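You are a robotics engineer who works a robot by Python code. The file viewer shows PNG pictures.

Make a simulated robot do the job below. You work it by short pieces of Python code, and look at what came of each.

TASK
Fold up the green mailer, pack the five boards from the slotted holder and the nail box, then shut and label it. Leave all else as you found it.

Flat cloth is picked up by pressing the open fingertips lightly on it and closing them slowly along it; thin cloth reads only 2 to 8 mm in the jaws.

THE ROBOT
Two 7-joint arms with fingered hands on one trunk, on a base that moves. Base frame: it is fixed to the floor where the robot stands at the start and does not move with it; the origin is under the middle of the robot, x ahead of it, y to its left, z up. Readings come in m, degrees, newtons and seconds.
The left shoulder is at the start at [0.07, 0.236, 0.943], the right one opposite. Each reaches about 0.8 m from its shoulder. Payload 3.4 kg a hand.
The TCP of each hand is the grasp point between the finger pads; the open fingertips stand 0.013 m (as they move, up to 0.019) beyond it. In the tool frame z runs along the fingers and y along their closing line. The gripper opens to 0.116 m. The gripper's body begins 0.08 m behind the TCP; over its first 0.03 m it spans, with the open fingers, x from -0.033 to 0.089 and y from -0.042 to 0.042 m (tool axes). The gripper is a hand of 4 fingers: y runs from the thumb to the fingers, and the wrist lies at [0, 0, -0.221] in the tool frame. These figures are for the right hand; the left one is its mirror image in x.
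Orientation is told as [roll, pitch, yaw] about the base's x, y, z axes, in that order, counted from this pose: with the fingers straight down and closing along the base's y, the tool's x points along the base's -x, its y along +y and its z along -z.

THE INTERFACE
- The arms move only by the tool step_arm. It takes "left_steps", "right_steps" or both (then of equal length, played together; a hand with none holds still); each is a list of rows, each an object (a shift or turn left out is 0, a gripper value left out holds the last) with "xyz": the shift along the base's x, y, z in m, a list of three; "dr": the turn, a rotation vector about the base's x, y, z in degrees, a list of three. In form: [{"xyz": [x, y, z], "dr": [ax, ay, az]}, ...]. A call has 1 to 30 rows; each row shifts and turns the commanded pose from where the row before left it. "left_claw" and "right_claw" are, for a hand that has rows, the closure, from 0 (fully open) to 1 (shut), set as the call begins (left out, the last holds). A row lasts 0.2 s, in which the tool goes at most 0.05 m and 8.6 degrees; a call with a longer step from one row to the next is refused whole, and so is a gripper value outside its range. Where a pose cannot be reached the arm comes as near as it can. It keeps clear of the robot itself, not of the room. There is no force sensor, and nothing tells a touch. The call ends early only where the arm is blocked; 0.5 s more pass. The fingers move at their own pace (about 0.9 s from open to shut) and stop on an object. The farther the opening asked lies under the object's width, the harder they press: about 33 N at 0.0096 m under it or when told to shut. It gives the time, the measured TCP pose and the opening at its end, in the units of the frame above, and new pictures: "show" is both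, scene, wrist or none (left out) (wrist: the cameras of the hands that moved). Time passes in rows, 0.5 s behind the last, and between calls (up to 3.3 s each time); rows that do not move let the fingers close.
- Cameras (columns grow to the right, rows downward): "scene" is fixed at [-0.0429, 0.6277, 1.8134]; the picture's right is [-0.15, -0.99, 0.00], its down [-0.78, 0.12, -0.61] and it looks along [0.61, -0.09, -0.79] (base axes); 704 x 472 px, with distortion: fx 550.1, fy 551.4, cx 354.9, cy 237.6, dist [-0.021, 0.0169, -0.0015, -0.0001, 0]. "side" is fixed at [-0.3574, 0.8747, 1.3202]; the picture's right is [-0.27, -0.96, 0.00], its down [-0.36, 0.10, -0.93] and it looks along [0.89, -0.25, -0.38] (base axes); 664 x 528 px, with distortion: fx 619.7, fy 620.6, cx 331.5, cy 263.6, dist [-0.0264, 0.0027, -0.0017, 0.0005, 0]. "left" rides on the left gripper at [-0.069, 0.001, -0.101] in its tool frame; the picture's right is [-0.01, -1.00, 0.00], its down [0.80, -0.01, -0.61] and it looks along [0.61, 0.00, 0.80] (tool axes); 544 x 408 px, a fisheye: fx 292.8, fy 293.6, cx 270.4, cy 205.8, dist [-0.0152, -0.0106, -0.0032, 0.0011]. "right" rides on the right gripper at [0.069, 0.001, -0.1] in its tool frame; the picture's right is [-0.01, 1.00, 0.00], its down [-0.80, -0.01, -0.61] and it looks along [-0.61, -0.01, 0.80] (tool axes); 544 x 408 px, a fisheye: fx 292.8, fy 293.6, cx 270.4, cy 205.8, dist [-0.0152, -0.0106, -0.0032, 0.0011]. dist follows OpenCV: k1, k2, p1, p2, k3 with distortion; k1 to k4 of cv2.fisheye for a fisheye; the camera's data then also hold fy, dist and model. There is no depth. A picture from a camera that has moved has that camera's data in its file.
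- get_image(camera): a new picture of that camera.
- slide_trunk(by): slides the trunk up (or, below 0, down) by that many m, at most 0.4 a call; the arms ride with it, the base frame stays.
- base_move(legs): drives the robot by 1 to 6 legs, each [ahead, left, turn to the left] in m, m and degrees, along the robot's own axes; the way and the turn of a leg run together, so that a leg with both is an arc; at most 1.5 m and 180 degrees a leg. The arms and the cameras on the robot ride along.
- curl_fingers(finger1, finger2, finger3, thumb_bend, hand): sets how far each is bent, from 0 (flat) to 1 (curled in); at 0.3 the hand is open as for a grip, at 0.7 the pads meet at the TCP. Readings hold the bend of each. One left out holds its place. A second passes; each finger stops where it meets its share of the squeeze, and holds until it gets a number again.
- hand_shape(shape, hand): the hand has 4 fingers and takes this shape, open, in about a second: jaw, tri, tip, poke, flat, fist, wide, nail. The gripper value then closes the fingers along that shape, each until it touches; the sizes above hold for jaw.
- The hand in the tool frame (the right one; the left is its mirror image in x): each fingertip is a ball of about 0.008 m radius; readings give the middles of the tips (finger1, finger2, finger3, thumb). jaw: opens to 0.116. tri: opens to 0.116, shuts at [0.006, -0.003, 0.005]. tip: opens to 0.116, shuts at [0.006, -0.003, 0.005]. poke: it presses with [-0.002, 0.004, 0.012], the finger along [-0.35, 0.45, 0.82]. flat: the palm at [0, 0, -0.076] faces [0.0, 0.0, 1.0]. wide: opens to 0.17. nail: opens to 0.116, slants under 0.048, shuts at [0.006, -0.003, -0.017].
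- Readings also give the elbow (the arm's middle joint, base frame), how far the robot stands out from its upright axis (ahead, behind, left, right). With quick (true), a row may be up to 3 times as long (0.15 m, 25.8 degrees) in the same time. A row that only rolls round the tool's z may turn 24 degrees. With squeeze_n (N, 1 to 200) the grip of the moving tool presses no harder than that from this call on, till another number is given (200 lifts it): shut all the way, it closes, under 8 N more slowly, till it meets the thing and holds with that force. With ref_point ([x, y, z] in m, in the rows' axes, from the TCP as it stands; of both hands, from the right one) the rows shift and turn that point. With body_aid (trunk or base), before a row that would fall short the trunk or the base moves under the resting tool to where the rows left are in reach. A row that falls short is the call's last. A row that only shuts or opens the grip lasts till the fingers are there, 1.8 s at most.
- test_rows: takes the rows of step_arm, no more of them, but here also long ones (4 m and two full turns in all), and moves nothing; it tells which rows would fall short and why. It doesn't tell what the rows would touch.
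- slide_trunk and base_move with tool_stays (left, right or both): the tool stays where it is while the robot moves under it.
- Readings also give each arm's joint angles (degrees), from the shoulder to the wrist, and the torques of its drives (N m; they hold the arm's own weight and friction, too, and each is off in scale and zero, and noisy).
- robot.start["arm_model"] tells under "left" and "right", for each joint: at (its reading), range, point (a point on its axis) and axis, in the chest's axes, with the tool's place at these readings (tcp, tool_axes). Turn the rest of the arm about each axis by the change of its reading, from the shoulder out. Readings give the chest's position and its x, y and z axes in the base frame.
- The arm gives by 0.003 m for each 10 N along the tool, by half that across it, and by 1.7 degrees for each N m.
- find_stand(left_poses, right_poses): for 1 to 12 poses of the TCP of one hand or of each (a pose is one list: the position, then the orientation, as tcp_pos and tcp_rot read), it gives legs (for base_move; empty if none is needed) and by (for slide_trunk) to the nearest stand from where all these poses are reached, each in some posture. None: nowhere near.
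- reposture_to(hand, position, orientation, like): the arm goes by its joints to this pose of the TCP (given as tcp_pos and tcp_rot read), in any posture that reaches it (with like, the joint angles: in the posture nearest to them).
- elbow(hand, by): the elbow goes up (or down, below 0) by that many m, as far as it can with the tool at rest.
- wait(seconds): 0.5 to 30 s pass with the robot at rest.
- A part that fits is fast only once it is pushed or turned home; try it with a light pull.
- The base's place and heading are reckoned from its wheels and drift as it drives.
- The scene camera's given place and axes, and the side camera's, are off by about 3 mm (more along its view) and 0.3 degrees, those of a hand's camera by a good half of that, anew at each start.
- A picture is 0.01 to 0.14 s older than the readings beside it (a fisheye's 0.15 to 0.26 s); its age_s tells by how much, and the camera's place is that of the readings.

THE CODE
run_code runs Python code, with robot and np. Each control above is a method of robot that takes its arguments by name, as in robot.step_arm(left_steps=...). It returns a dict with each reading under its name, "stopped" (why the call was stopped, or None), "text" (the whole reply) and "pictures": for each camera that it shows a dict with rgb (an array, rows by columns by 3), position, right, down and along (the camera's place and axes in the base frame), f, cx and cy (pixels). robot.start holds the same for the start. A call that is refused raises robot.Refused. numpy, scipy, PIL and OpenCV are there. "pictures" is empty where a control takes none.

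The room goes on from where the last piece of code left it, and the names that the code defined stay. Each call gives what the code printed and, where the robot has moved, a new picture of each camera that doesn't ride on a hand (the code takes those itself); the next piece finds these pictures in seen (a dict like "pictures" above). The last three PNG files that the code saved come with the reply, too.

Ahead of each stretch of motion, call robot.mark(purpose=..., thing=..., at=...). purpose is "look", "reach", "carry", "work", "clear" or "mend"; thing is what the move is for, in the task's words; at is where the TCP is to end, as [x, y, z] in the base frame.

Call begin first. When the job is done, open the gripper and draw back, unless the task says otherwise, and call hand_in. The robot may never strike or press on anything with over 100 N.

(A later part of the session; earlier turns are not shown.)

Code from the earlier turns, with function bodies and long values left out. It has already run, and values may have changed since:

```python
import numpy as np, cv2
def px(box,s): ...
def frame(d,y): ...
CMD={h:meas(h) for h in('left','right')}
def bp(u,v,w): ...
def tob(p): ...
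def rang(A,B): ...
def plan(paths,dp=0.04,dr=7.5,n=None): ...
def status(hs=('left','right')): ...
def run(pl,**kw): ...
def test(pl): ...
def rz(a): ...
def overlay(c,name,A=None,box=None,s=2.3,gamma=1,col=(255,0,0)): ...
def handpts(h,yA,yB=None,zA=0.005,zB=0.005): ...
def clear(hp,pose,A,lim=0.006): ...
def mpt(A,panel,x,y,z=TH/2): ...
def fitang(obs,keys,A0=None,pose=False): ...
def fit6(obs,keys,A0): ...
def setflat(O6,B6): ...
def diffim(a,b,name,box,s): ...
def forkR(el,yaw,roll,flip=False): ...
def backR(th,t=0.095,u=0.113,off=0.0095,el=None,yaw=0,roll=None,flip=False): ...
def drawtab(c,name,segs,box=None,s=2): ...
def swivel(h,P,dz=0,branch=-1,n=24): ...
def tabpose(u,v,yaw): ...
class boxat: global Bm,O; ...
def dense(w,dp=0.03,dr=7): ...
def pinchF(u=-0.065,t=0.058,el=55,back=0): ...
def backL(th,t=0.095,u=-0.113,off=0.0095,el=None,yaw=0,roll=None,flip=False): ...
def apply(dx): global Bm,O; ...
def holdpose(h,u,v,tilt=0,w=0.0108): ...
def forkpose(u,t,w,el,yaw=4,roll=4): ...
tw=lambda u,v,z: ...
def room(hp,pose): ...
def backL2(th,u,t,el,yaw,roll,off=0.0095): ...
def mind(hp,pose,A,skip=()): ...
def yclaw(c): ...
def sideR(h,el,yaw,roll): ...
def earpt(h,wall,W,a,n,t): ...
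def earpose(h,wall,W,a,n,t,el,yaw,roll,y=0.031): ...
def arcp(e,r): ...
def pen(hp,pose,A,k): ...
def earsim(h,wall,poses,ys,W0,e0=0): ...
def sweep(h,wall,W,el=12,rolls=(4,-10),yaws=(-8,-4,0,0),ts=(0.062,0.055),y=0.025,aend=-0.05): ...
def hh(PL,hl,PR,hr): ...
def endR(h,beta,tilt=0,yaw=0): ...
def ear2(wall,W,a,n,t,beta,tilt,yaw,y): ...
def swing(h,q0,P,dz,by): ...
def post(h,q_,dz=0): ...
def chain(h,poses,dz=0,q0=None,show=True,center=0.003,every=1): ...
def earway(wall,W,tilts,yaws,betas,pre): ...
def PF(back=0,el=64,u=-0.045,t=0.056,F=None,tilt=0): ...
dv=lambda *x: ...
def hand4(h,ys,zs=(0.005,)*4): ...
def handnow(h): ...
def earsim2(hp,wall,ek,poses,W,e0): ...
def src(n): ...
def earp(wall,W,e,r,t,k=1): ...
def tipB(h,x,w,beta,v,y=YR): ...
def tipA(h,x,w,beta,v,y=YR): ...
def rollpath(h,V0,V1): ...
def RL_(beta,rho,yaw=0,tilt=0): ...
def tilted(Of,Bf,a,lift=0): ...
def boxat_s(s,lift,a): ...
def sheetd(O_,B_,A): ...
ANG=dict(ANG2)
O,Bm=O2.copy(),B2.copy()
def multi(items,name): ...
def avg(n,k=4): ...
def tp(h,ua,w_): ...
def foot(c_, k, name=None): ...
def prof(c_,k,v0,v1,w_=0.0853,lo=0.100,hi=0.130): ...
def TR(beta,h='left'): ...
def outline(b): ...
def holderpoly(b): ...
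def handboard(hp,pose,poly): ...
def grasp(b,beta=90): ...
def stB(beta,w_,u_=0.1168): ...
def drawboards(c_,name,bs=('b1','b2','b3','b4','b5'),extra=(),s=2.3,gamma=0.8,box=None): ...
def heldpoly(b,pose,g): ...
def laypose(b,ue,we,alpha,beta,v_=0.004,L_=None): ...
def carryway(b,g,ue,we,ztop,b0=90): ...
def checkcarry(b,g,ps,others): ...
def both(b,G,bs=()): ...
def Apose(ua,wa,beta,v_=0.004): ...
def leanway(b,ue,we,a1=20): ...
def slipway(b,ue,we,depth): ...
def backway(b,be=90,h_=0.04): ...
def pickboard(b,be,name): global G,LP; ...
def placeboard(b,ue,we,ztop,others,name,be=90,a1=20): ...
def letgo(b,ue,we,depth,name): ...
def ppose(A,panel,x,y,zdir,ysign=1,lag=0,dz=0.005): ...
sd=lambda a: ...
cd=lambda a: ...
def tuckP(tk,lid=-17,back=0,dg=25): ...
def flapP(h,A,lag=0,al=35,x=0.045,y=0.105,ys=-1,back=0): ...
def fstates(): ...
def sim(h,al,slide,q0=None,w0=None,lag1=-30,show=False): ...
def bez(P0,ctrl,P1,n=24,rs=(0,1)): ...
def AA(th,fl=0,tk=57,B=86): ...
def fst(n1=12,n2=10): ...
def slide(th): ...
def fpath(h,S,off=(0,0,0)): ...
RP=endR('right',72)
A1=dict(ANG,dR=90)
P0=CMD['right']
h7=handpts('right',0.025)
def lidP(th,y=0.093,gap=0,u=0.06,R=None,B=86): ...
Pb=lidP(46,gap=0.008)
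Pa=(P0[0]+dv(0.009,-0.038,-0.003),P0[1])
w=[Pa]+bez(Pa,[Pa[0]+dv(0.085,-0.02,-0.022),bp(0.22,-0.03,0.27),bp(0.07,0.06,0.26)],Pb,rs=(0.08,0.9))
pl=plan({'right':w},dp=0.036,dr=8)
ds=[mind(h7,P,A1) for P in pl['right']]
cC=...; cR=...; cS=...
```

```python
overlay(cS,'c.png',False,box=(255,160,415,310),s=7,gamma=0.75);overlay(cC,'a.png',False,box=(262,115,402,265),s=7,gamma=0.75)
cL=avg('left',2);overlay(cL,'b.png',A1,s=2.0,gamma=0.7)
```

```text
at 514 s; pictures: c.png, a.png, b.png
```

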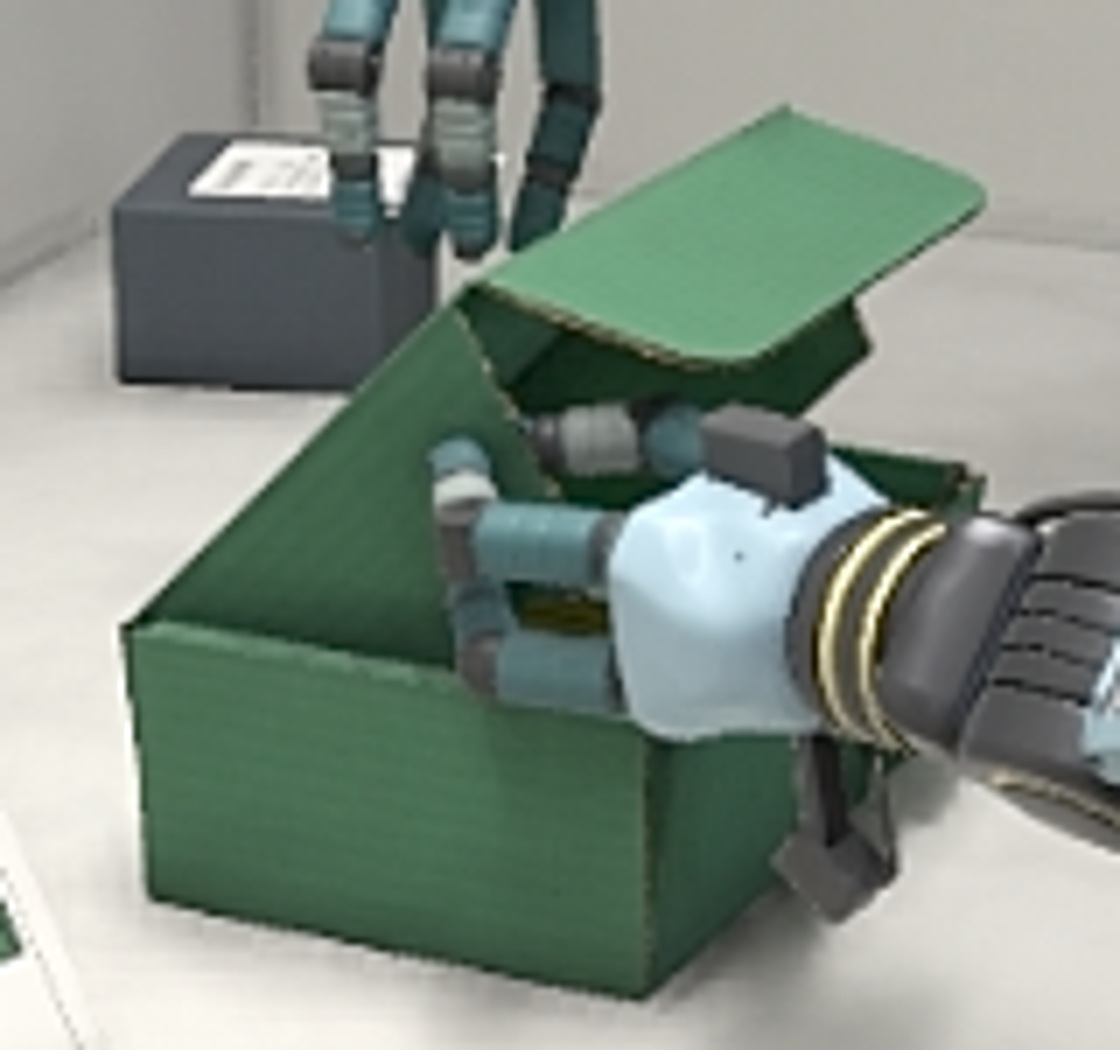

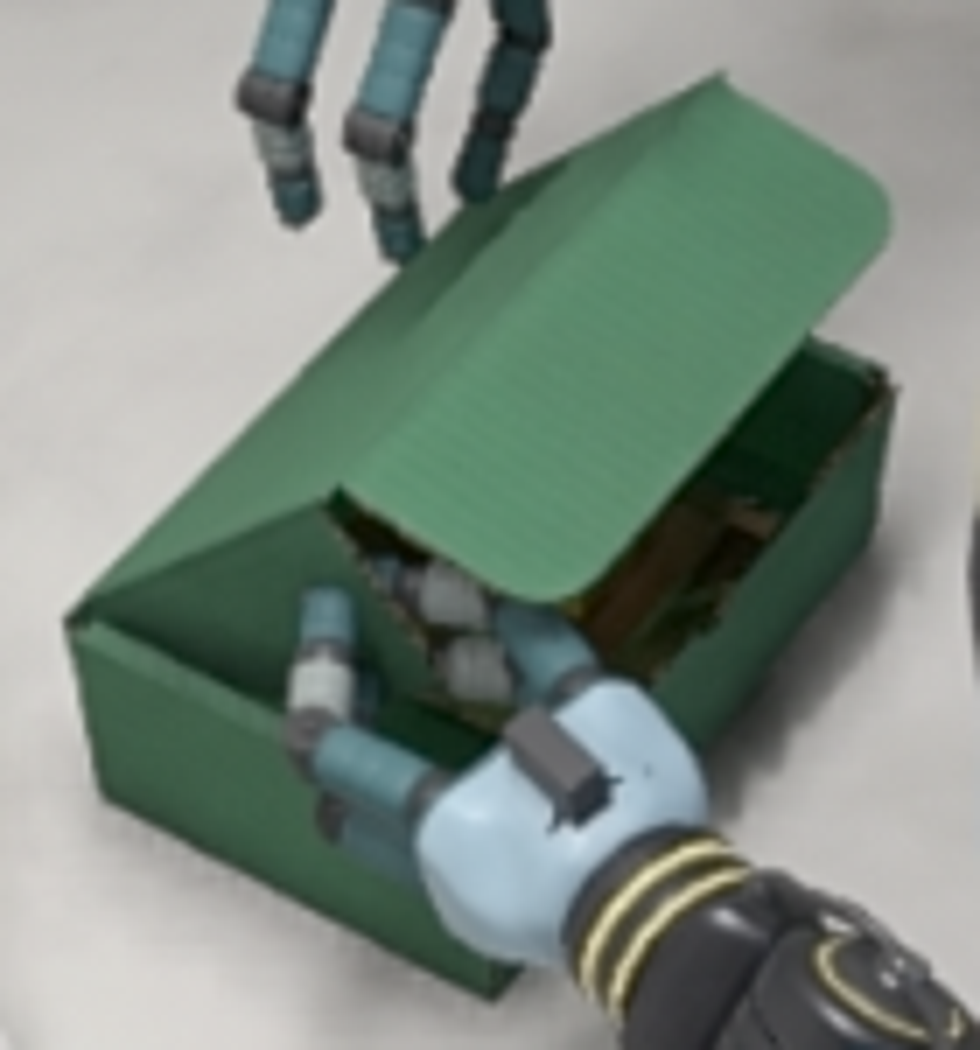

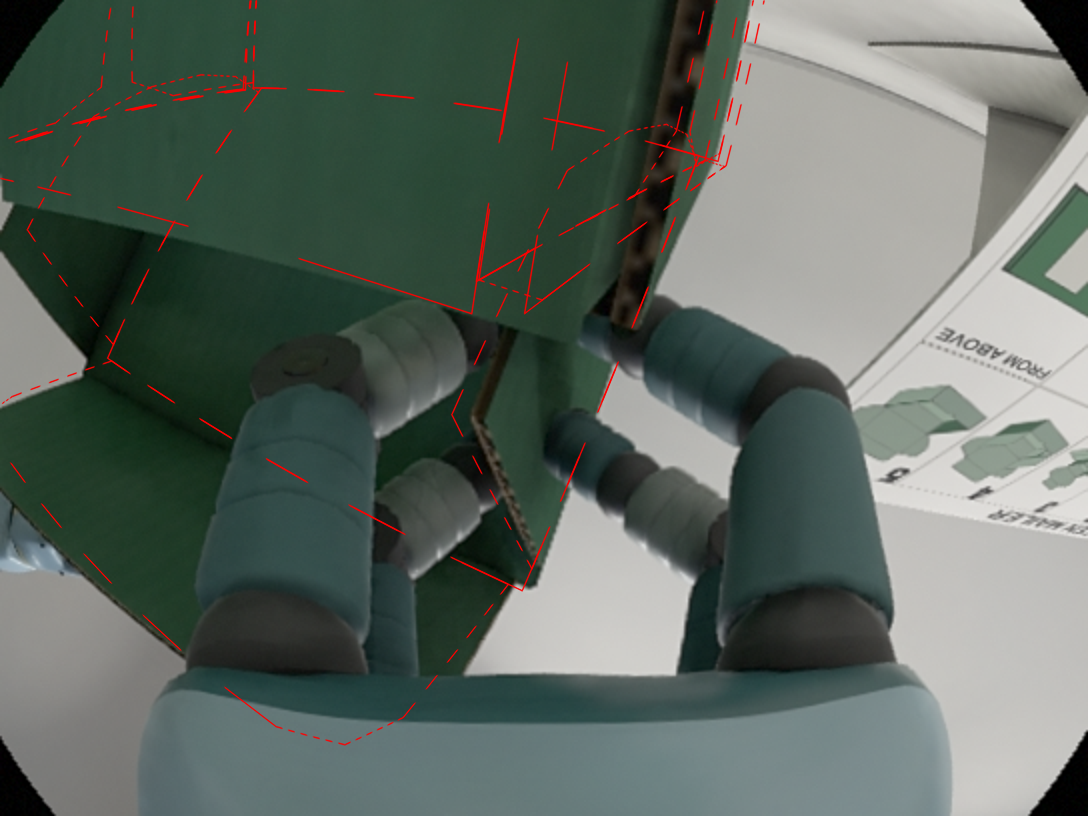

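```python
pS=px((255,160,415,310),7);pC=px((262,115,402,265),7);pW=px((0,0,544,408),2.0)
obs=[(cS,pS(149,897),'base',(-.1214,.0795,0)),(cS,pS(643,998),'base',(-.1214,-.08,0)),(cS,pS(123,628),'B',(-.1165,.161,0)),(cS,pS(787,104),'lid',(.1095,.315,0)),(cS,pS(472,283),'lid',(-.1095,.315,0)),
 (cS,pS(871,349),'dR',(.182,.282)),(cS,pS(984,478),'F',(.1165,-.161,0)),(cS,pS(985,197),'tuck',(.097,.388)),
 (cC,pC(103,797),'base',(-.1214,.0795,0)),(cC,pC(494,1000),'base',(-.1214,-.08,0)),(cC,pC(66,621),'B',(-.1165,.161,0)),(cC,pC(722,70),'lid',(.1095,.315,0)),(cC,pC(335,487),'lid',(-.1095,.315,0)),(cC,pC(898,388),'F',(.1165,-.161,0)),(cC,pC(872,541),'base',(.1214,-.08,0)),
 (cL,pW(532,587),'lid',(-.1095,.315)),(cL,pW(84,377),'lid',(.1095,.315)),(cL,pW(478,421),'dL',(-.182,.282)),(cR,pW(1078,146),'lid',(-.1095,.315,0)),(cR,pW(222,344),'B',(.1165,.161,0))]
A2,dx=fitang(obs,['lid','tuck','dL','dR','B','F'],A1,pose=True);print(180-A2['B']-A2['lid'])
```

```text
{'lid': np.float64(47.5), 'tuck': np.float64(60.0), 'dL': np.float64(97.9), 'dR': np.float64(90.2), 'B': np.float64(86.2), 'F': np.float64(84.5)} [ 0.8 -6.5 -4.7] res [-0.8  0.8 -0.3  1.3  0.2 -0.5  0.   0.1 -0.8  0.   0.2  0.2 -0.1 -0.5  0.7  0.2 -0.7  0.6 -0.3  1.5 -0.3 -0.1  0.6  0.1 -1.3  1.5  0.1  0.3  0.3
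 -0.2 -2.  -0.6  0.2 -1.5 -0.1  0.3 -0.   0.5  1.  -1. ]
46.31710980625712
at 514 s; pictures: none, as the robot has not moved
```

```python
apply(dx);ANG.update(A2);ANG.update(tuck=59.5)
RP=endR('right',72)
def lidP(th,y=0.093,gap=0,u=0.04,R=None,B=86):
    R=RP if R is None else R
    c=mpt(AA(th,90,B=B),'lid',u,0.161+y-0.008*np.radians(46-th),-0.008-gap)
    return (bp(*c)-R@np.array([0.019,-0.0245,0.005]),R)
def RL(pitch,yaw=42):
    z=np.array([cd(pitch)*sd(yaw),cd(pitch)*cd(yaw),-sd(pitch)]);return Bm@frame(z,(cd(yaw),-sd(yaw),0))
print(Bm.T@CMD['left'][1],rang(RL(7),CMD['left'][1]))
def pushP(th,tk,r,pitch,gap=0,u=0.015,B=86):
    c=mpt(AA(th,90,tk,B=B),'tuck',u,0.315+r,-0.008-gap);R=RL(pitch)
    return (bp(*c)-R@np.array([-0.019,-0.0245,0.005]),R)
hl=handpts('left',0.0245);hr=handpts('right',0.0245)
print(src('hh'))
SEQ=[(45.5,59.5,0.064,18),(45,75,0.062,16),(44,90,0.06,13),(42,106,0.058,10),(36,107,0.057,7),(30,107,0.056,3),(24,107,0.047,0),(22,107,0.042,-2)]
for th,tk,r_,pi in SEQ:
    A=AA(th,90,tk);P=pushP(th,tk,r_,pi);print(th,tk,tob(P[0]).round(3),'tip',mpt(A,'tuck',0,0.392,0).round(4),[ (round(x[0]*1000),x[1]) for x in [mind(hl,P,A,skip=('thtip','thdist')),mind(hl,P,A,skip=('thtip',))]],clear(hl,P,A,0.02))
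A1=dict(ANG,dL=90)
Q0=CMD['left'];Qa=(Q0[0]+dv(-0.009,-0.038,-0.003),Q0[1]);Qb=pushP(*SEQ[0],gap=0.006)
wL=[Qa]+bez(Qa,[Qa[0]+dv(-0.04,-0.06,-0.015),bp(-0.13,-0.16,0.23),bp(-0.01,-0.11,0.26)],Qb)
plL=plan({'left':wL},dp=0.03,dr=8);print([(round(d[0]*1000),d[1]) for d in [mind(hl,P,A1) for P in plL['left']]])
q_=chain('left',plL['left'],every=3);chain('left',[pushP(*s) for s in SEQ],q0=q_,every=2);test({'left':plL['left']+[pushP(*s) for s in SEQ]})
```

```text
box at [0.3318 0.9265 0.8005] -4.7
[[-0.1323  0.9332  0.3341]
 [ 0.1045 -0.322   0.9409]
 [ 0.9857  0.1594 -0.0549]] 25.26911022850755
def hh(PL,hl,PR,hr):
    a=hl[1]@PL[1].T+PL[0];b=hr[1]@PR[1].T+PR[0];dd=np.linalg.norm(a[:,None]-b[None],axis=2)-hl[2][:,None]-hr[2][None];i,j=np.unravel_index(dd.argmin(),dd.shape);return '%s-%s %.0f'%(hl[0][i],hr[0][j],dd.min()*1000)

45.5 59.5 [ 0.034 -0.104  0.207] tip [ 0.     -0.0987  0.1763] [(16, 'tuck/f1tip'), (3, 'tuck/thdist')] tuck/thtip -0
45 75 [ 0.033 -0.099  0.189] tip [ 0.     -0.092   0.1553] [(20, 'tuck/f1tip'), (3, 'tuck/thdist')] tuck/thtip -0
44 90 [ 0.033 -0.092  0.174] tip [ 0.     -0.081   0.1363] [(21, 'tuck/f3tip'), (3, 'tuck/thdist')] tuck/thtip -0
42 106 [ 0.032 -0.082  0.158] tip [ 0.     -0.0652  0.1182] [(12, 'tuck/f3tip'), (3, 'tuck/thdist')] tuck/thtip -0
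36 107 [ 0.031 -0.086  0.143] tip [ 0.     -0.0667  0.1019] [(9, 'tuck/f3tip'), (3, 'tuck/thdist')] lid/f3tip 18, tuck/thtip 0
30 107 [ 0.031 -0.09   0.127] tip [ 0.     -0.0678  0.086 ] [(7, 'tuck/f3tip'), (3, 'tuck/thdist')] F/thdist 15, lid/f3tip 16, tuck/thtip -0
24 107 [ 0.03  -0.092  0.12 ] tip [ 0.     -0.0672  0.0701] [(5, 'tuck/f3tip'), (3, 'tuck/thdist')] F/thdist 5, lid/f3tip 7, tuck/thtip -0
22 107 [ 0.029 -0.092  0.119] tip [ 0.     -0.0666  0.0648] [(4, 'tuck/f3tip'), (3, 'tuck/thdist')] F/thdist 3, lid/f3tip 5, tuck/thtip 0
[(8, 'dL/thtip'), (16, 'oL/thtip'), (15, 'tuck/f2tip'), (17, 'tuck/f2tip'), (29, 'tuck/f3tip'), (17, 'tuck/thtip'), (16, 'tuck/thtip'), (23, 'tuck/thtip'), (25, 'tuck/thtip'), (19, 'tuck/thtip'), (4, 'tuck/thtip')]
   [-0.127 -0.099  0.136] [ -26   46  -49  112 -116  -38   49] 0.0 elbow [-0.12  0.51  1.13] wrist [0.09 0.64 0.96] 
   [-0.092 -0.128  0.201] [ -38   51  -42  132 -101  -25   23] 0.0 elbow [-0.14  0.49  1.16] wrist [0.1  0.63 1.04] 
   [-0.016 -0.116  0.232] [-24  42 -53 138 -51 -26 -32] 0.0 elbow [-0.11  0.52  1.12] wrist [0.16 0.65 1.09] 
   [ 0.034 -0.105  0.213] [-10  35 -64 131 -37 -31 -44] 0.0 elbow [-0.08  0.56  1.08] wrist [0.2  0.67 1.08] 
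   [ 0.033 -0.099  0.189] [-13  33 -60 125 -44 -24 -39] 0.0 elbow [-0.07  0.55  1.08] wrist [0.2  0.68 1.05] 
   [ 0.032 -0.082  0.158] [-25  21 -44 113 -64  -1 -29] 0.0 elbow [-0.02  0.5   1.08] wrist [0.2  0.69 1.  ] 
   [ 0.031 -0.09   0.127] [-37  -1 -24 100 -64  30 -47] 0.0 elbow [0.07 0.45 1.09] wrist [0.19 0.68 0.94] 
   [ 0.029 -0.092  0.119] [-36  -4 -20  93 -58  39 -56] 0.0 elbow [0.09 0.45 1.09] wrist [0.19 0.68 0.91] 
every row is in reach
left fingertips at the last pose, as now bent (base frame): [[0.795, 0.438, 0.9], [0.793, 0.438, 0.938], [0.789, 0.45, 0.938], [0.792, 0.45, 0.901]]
at 514 s; pictures: scene, side
```

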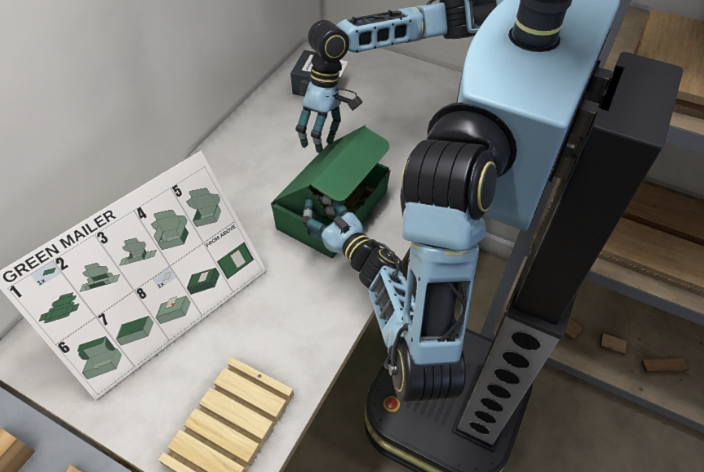

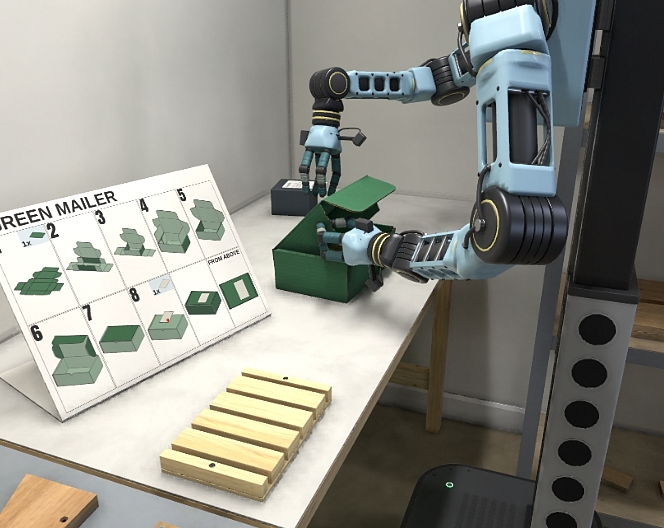

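```python
def pushP(th,tk,r,pitch,gap=0,u=0.015,B=86,yaw=20):
    c=mpt(AA(th,90,tk,B=B),'tuck',u,0.315+r,-0.008-gap);R=RL(pitch,yaw)
    return (bp(*c)-R@np.array([-0.019,-0.0245,0.005]),R)
for yw in(18,26,70):
    print('yaw',yw)
    Qb=pushP(*SEQ[0],gap=0.006,yaw=yw)
    wL=[Qa]+bez(Qa,[Qa[0]+dv(-0.04,-0.06,-0.015),bp(-0.13,-0.16,0.23),bp(-0.01,-0.11,0.26)],Qb)
    plL=plan({'left':wL},dp=0.03,dr=8);print([round(d[0]*1000) for d in [mind(hl,P,A1) for P in plL['left']]])
    q_=chain('left',plL['left'],every=4);chain('left',[pushP(*s,yaw=yw) for s in SEQ],q0=q_,every=2)
    print([(round(mind(hl,pushP(*s,yaw=yw),AA(s[0],90,s[1]),skip=('thtip','thdist'))[0]*1000),clear(hl,pushP(*s,yaw=yw),AA(s[0],90,s[1]),0.008)) for s in SEQ])
    test({'left':plL['left']+[pushP(*s,yaw=yw) for s in SEQ]})
```

```text
yaw 18
[9, 16, 14, 14, 27, 21, 19, 25, 25, 19, 4]
   [-0.122 -0.117  0.159] [ -35   44  -45  120 -110  -37   36] 0.0 elbow [-0.12  0.48  1.14] wrist [0.11 0.62 0.99] 
   [-0.039 -0.12   0.229] [-44  25 -46 134 -83 -28 -18] 0.0 elbow [-0.04  0.42  1.12] wrist [0.2  0.61 1.08] 
   [ 0.039 -0.096  0.213] [-36   8 -55 122 -74 -34 -37] 0.0 elbow [0.04 0.44 1.09] wrist [0.28 0.63 1.08] 
   [ 0.038 -0.09   0.189] [-33   9 -53 116 -82 -31 -26] 0.0 elbow [0.04 0.45 1.08] wrist [0.28 0.64 1.05] 
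   [ 0.038 -0.073  0.158] [-26  10 -54 105 -99 -32   0] 0.0 elbow [0.03 0.49 1.07] wrist [0.28 0.65 1.  ] 
   [ 0.037 -0.082  0.127] [ -17   13  -62   92 -114  -44   22] 0.0 elbow [0.02 0.52 1.06] wrist [0.28 0.64 0.94] 
   [ 0.037 -0.085  0.119] [ -13   13  -66   84 -120  -51   31] 0.0 elbow [0.02 0.54 1.05] wrist [0.28 0.64 0.91] 
[(4, 'tuck/thtip -0'), (8, 'tuck/thtip -0'), (11, 'tuck/thtip -0'), (11, 'tuck/thtip -0'), (8, 'tuck/thtip 0'), (7, 'tuck/thtip -0'), (5, 'F/thdist 6, lid/f3tip 7, tuck/thtip -0'), (5, 'F/thdist 5, lid/f3tip 5, tuck/thtip 0')]
every row is in reach
left fingertips at the last pose, as now bent (base frame): [[0.806, 0.442, 0.9], [0.805, 0.441, 0.938], [0.796, 0.45, 0.938], [0.799, 0.451, 0.901]]
yaw 26
[9, 16, 14, 15, 29, 19, 18, 24, 25, 19, 4]
   [-0.123 -0.117  0.159] [ -34   46  -46  120 -111  -36   38] 0.0 elbow [-0.13  0.49  1.14] wrist [0.1  0.62 0.99] 
   [-0.04  -0.121  0.229] [-42  30 -45 136 -76 -25 -20] 0.0 elbow [-0.06  0.44  1.13] wrist [0.18 0.62 1.08] 
   [ 0.038 -0.099  0.213] [-29  17 -56 126 -59 -33 -43] 0.0 elbow [0.   0.47 1.08] wrist [0.25 0.64 1.08] 
   [ 0.037 -0.093  0.189] [-30  16 -53 120 -68 -27 -34] 0.0 elbow [0.01 0.47 1.08] wrist [0.25 0.65 1.05] 
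   [ 0.036 -0.076  0.158] [-27  14 -50 109 -98 -21  -1] 0.0 elbow [0.01 0.48 1.07] wrist [0.25 0.66 1.  ] 
   [ 0.035 -0.085  0.127] [ -16   19  -61   96 -116  -36   27] 0.0 elbow [-0.01  0.53  1.06] wrist [0.25 0.65 0.94] 
   [ 0.035 -0.087  0.119] [ -11   18  -66   88 -122  -44   37] 0.0 elbow [-0.    0.55  1.06] wrist [0.25 0.65 0.91] 
[(7, 'tuck/thtip -0'), (11, 'tuck/thtip -0'), (15, 'tuck/thtip -0'), (11, 'tuck/thtip -0'), (8, 'tuck/thtip 0'), (7, 'tuck/thtip -0'), (5, 'F/thdist 6, lid/f3tip 7, tuck/thtip -0'), (4, 'F/thdist 5, lid/f3tip 5, tuck/thtip 0')]
every row is in reach
left fingertips at the last pose, as now bent (base frame): [[0.803, 0.44, 0.9], [0.802, 0.44, 0.938], [0.794, 0.45, 0.938], [0.797, 0.451, 0.901]]
yaw 70
[8, 15, 17, 19, 25, 14, 12, 20, 24, 20, 4]
   [-0.124 -0.115  0.155] [ -23   57  -52  118 -120  -34   54] 0.0 elbow [-0.16  0.54  1.16] wrist [0.06 0.65 0.98] 
   [-0.05  -0.125  0.227] [ -31   52  -34  136 -106    5   34] 0.0 elbow [-0.15  0.52  1.15] wrist [0.09 0.69 1.07] 
   [ 0.024 -0.112  0.213] [ -16   33  -38  128 -116   35   37] 0.0 elbow [-0.08  0.55  1.09] wrist [0.14 0.76 1.08] 
   [ 0.024 -0.106  0.189] [ -14   33  -40  122 -105   31   26] 0.0 elbow [-0.08  0.55  1.08] wrist [0.14 0.76 1.05] 
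   [ 0.022 -0.088  0.158] [-12  29 -39 108 -80  31  -2] 0.0 elbow [-0.06  0.56  1.07] wrist [0.14 0.78 1.  ] 
   [ 0.02  -0.095  0.127] [-16  21 -33  96 -65  42 -25] 0.0 elbow [-0.02  0.54  1.06] wrist [0.13 0.77 0.94] 
   [ 0.018 -0.097  0.119] [-16  17 -30  89 -59  50 -34] 0.0 elbow [-0.01  0.54  1.06] wrist [0.13 0.77 0.91] 
[(13, 'tuck/thtip -0'), (10, 'tuck/thtip -0'), (6, 'tuck/thdist -2'), (3, 'tuck/thdist -6'), (1, 'tuck/thdist -8'), (-1, 'lid/f3dist 7, tuck/thdist -9'), (-5, 'F/body 4, lid/f3dist -1, tuck/thdist -10'), (-6, 'F/body 1, lid/f3dist -4, tuck/thdist -10')]
every row is in reach
left fingertips at the last pose, as now bent (base frame): [[0.781, 0.441, 0.9], [0.78, 0.442, 0.938], [0.782, 0.454, 0.938], [0.784, 0.453, 0.901]]
at 514 s; pictures: scene, side
```

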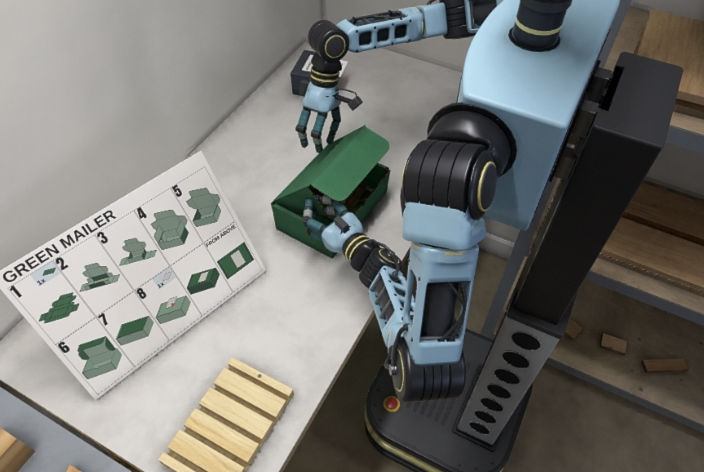

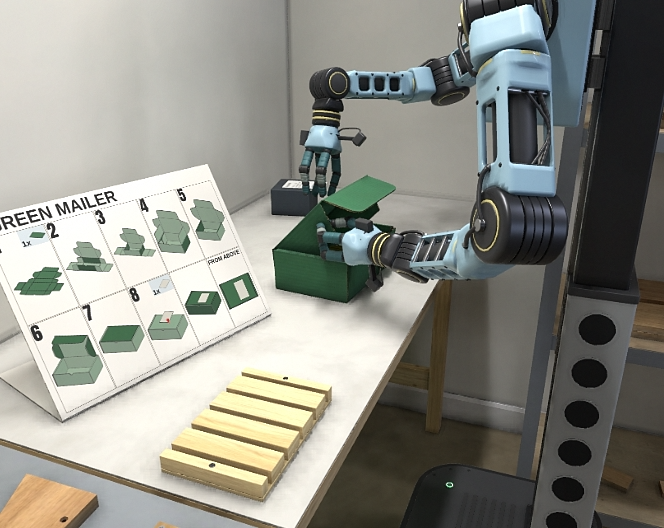

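```python
YW=24
Pc=lidP(46.3,gap=0.002)
robot.mark(purpose='reach',thing='top of the lid of the green mailer',at=[float(x) for x in Pc[0]])
run(plan({'right':[Pc]},dp=0.012));status(('right',))
print('thumb target',mpt(AA(46.3,90),'lid',0.04,0.161+0.093,-0.008).round(4))
Qb=pushP(*SEQ[0],gap=0.008,yaw=YW)
wL=[Qa]+bez(Qa,[Qa[0]+dv(-0.04,-0.06,-0.015),bp(-0.13,-0.16,0.23),bp(-0.01,-0.11,0.255)],Qb)
plL=plan({'left':wL},dp=0.03,dr=8)
print([hh(P,hl,CMD['right'],hr) for P in plL['left'][-4:]])
cR=avg('right',2);overlay(cR,'b.png',None,s=2.0,gamma=0.7);cS=avg('side',3);overlay(cS,'c.png',None,box=(245,135,425,320),s=5)
```

```text
right tcp [0.0189 0.0471 0.1692] err mm [ 0.6 -0.1 -2. ] deg 0.9 open 0.0331 bend [0.59, 0.59, 0.59, 0.58] q [ 50  35 -66 101  66 -79 -29] elbow [0.66 0.78 1.17]
   tips [[(-4.3), (28.0), (171.2)], [(-5.7), (65.8), (171.8)], [(39.9), (66.3), (157.1)], [(41.2), (29.1), (158.1)]]
thumb target [0.04   0.0268 0.1574]
['f2tip-cam 94', 'f2tip-cam 74', 'f2tip-cam 61', 'f3tip-cam 48']
at 515 s; pictures: scene, side, b.png, c.png
```

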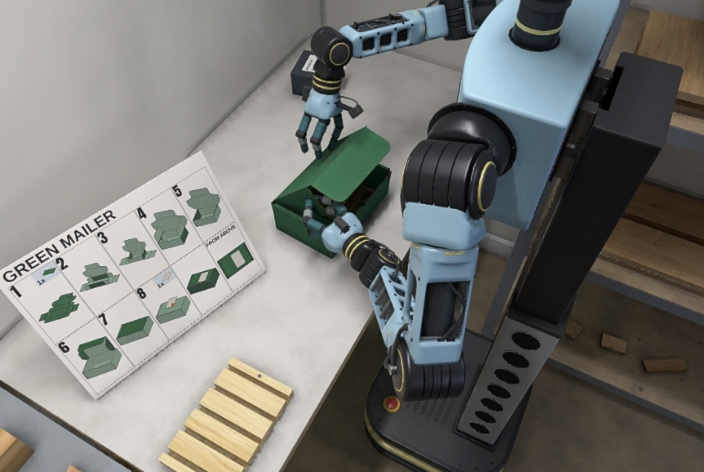

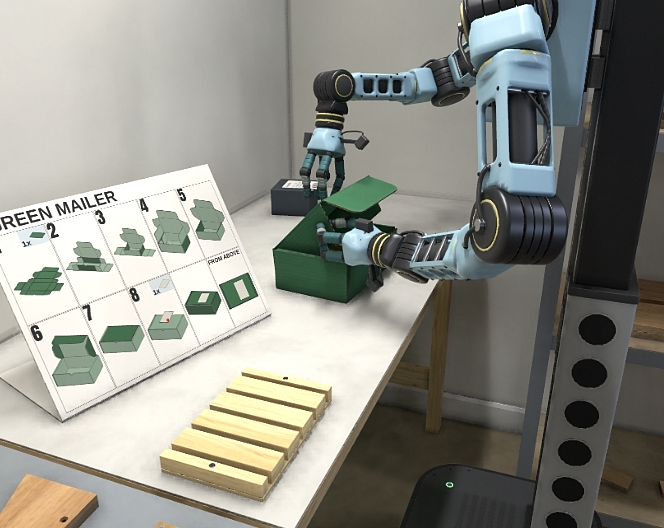

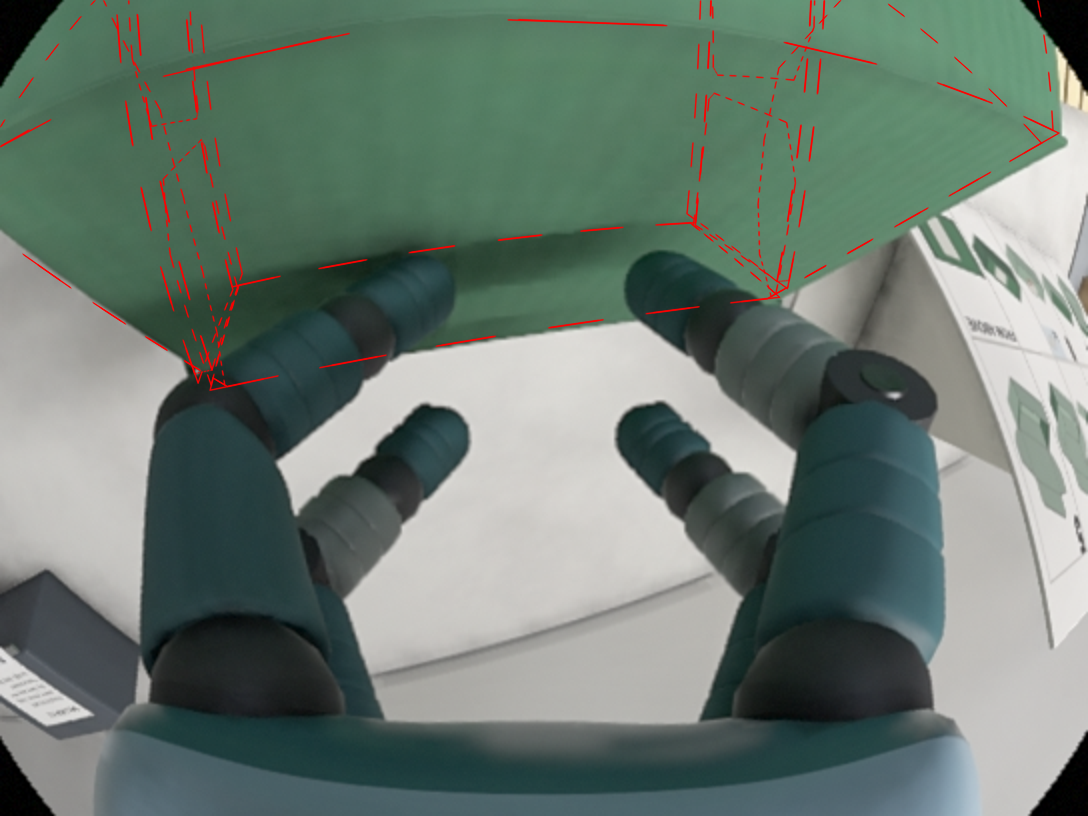

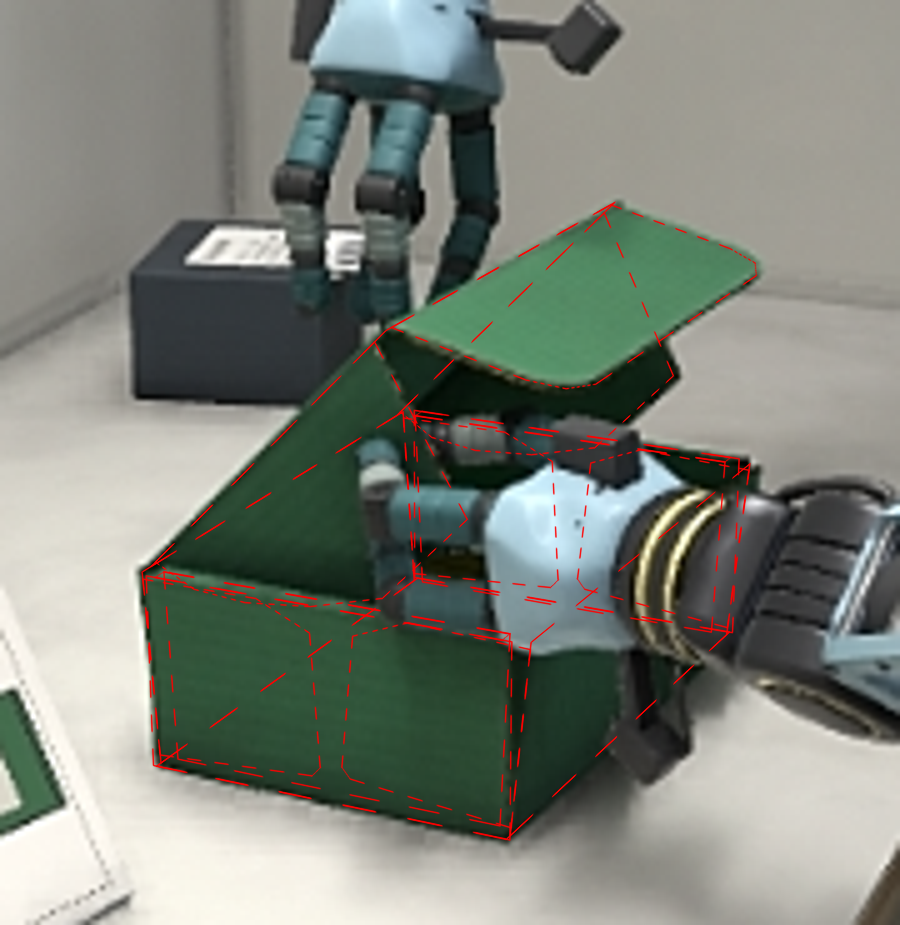

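```python
robot.mark(purpose='reach',thing='tuck flap of the lid',at=[float(x) for x in Qb[0]])
run({'left':[Q0]},left_claw=0.72,squeeze_n=200);run(plL);status()
A1=dict(ANG,dL=90)
cL=avg('left',2);overlay(cL,'a.png',A1,s=2.0,gamma=0.7);cR=avg('right',2);overlay(cR,'b.png',A1,s=2.0,gamma=0.7);cS=avg('side',3);cC=avg('scene',3);overlay(cS,'c.png',A1,box=(245,135,425,320),s=5)
```

```text
left tcp [ 0.0398 -0.0976  0.2167] err mm [1.9 1.3 2.1] deg 0.3 open 0.0331 bend [0.59, 0.59, 0.59, 0.59] q [-32  13 -55 125 -64 -32 -43] elbow [0.02 0.46 1.08]
   tips [[(61.4), (-108.2), (196.6)], [(65.2), (-98.7), (232.9)], [(21.6), (-77.8), (233.0)], [(17.1), (-87.7), (198.2)]]
right tcp [0.0201 0.0486 0.1687] err mm [ 1.8  1.4 -2.5] deg 0.7 open 0.0323 bend [0.59, 0.59, 0.59, 0.59] q [ 50  35 -66 100  67 -79 -29] elbow [0.66 0.78 1.17]
   tips [[(-3.1), (29.4), (170.8)], [(-4.6), (67.3), (171.4)], [(41.1), (67.8), (156.5)], [(42.3), (30.7), (156.8)]]
at 519 s; pictures: scene, side, a.png, b.png, c.png
```

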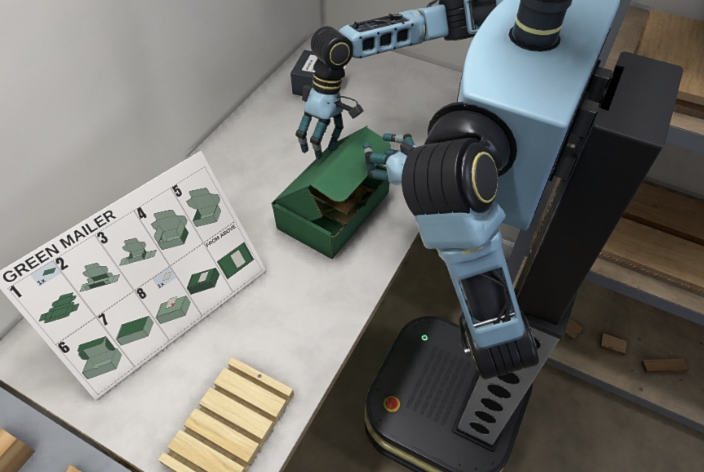

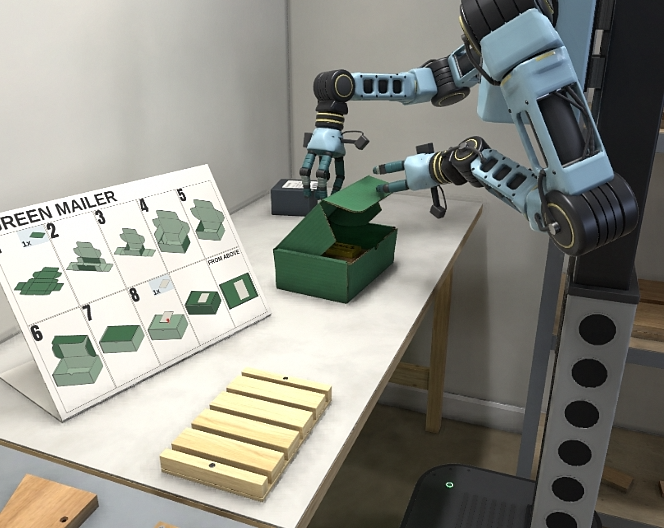

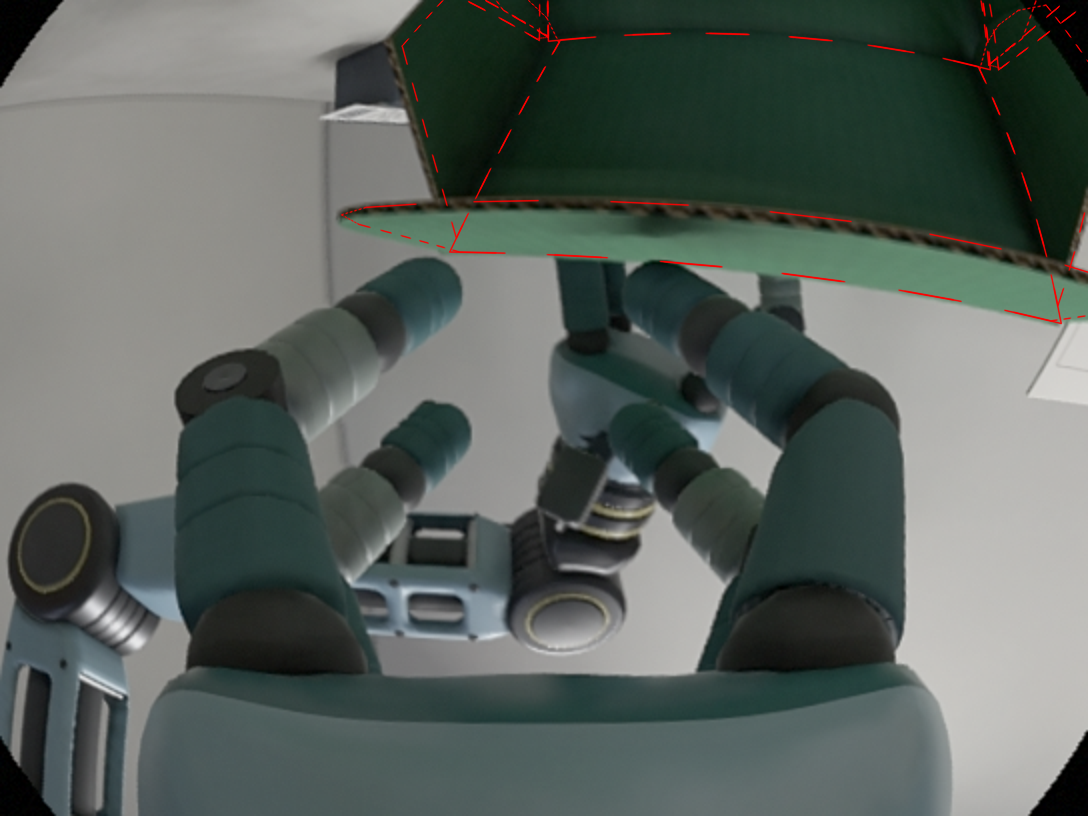

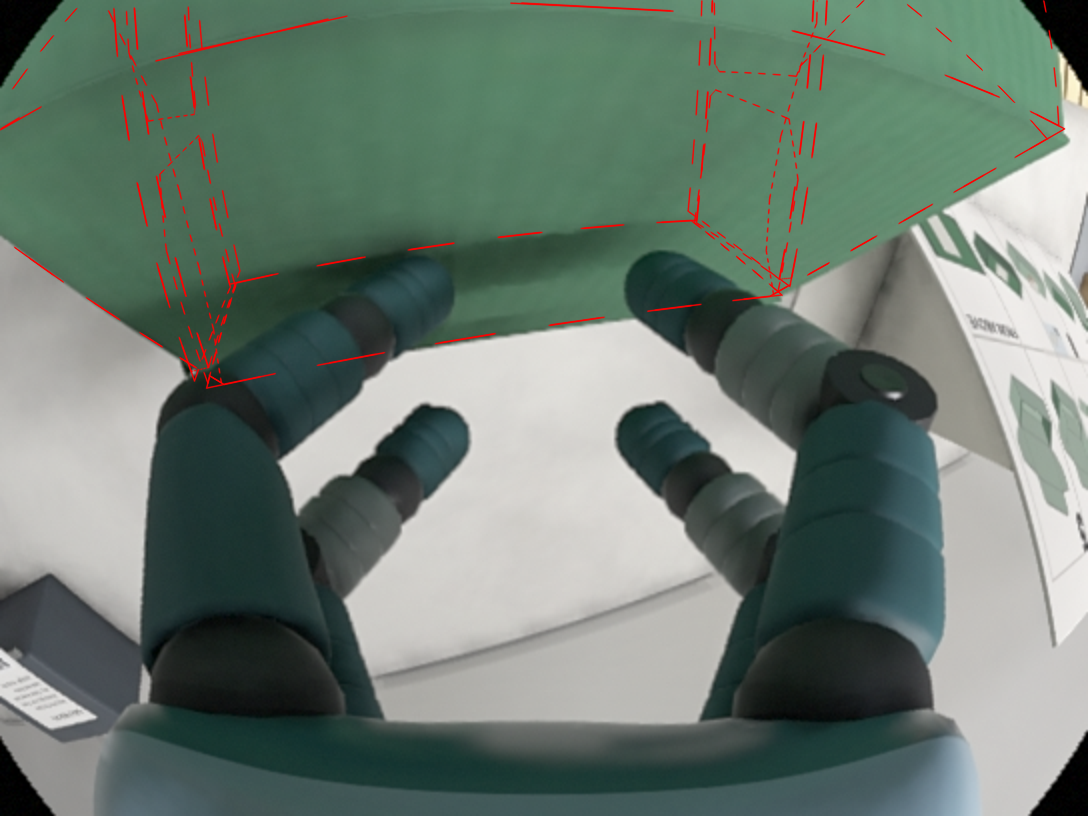

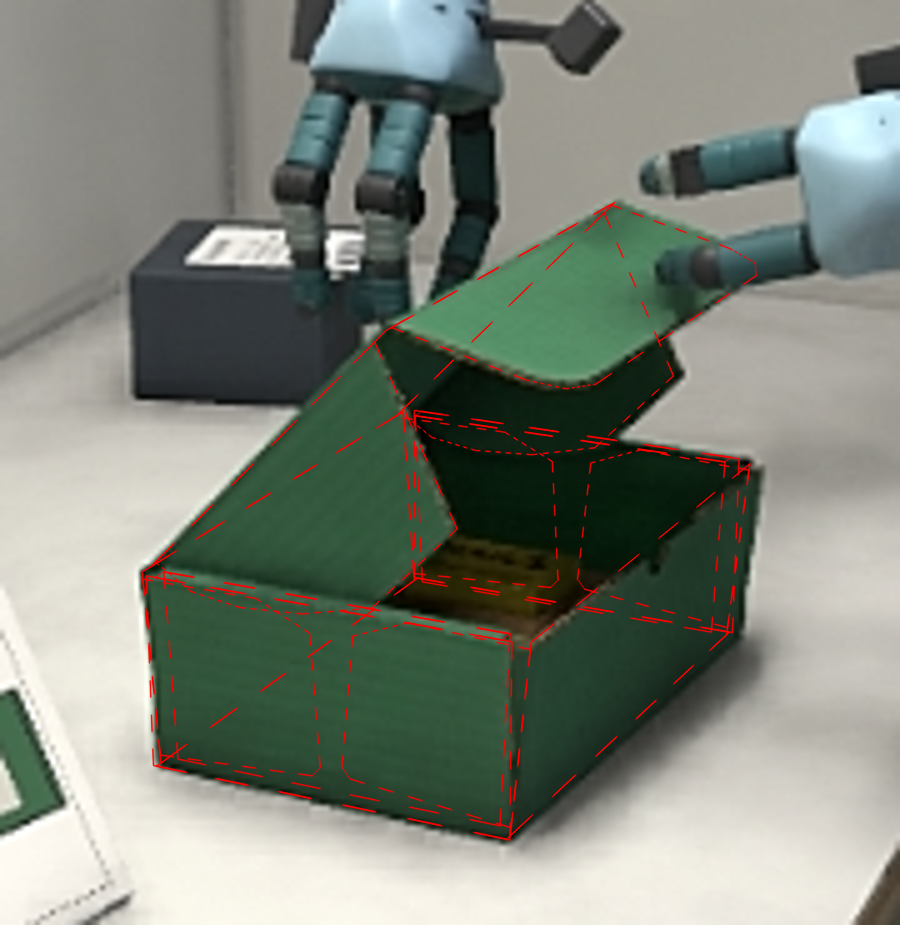

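```python
apply([0.5,-0.7,-0.3])
SQ=[(46,59.5,0.064,18),(45.5,68,0.063,17),(45,77,0.062,16),(44.5,86,0.061,14),(43.5,95,0.06,12),(42,103,0.059,10),(39,107,0.058,8),(35,107,0.057,6)]
pl={'left':[pushP(*s,yaw=YW) for s in SQ],'right':[lidP(s[0],gap=0.001) for s in SQ]}
robot.mark(purpose='work',thing='bend the tuck flap under and lower the lid',at=[float(x) for x in pl['left'][-1][0]])
run(pl);status()
A1=AA(35,89,107)
cL=avg('left',2);overlay(cL,'a.png',A1,s=2.0,gamma=0.7);cS=avg('side',3);cC=avg('scene',3);overlay(cS,'c.png',A1,box=(255,160,415,310),s=7,gamma=0.75);overlay(cC,'b.png',A1,box=(262,115,402,265),s=7,gamma=0.75)
```

```text
box at [0.3322 0.9258 0.8005] -5.0
left tcp [ 0.0374 -0.0795  0.1392] err mm [ 1.2  1.6 -0.9] deg 0.2 open 0.0315 bend [0.59, 0.59, 0.59, 0.6] q [ -20   16  -58  100 -110  -32   17] elbow [-0.    0.51  1.06]
   tips [[(60.7), (-86.5), (119.4)], [(61.4), (-84.0), (157.0)], [(17.8), (-62.9), (157.4)], [(18.0), (-67.2), (119.5)]]
right tcp [0.0191 0.0365 0.1549] err mm [ 1.   2.3 -2.1] deg 0.9 open 0.0333 bend [0.59, 0.59, 0.59, 0.58] q [ 48  36 -67 102  65 -77 -28] elbow [0.67 0.77 1.17]
   tips [[(-3.9), (17.2), (156.9)], [(-5.6), (55.1), (157.5)], [(40.0), (55.8), (142.7)], [(40.5), (18.0), (144.3)]]
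at 522 s; pictures: scene, side, a.png, c.png, b.png
```

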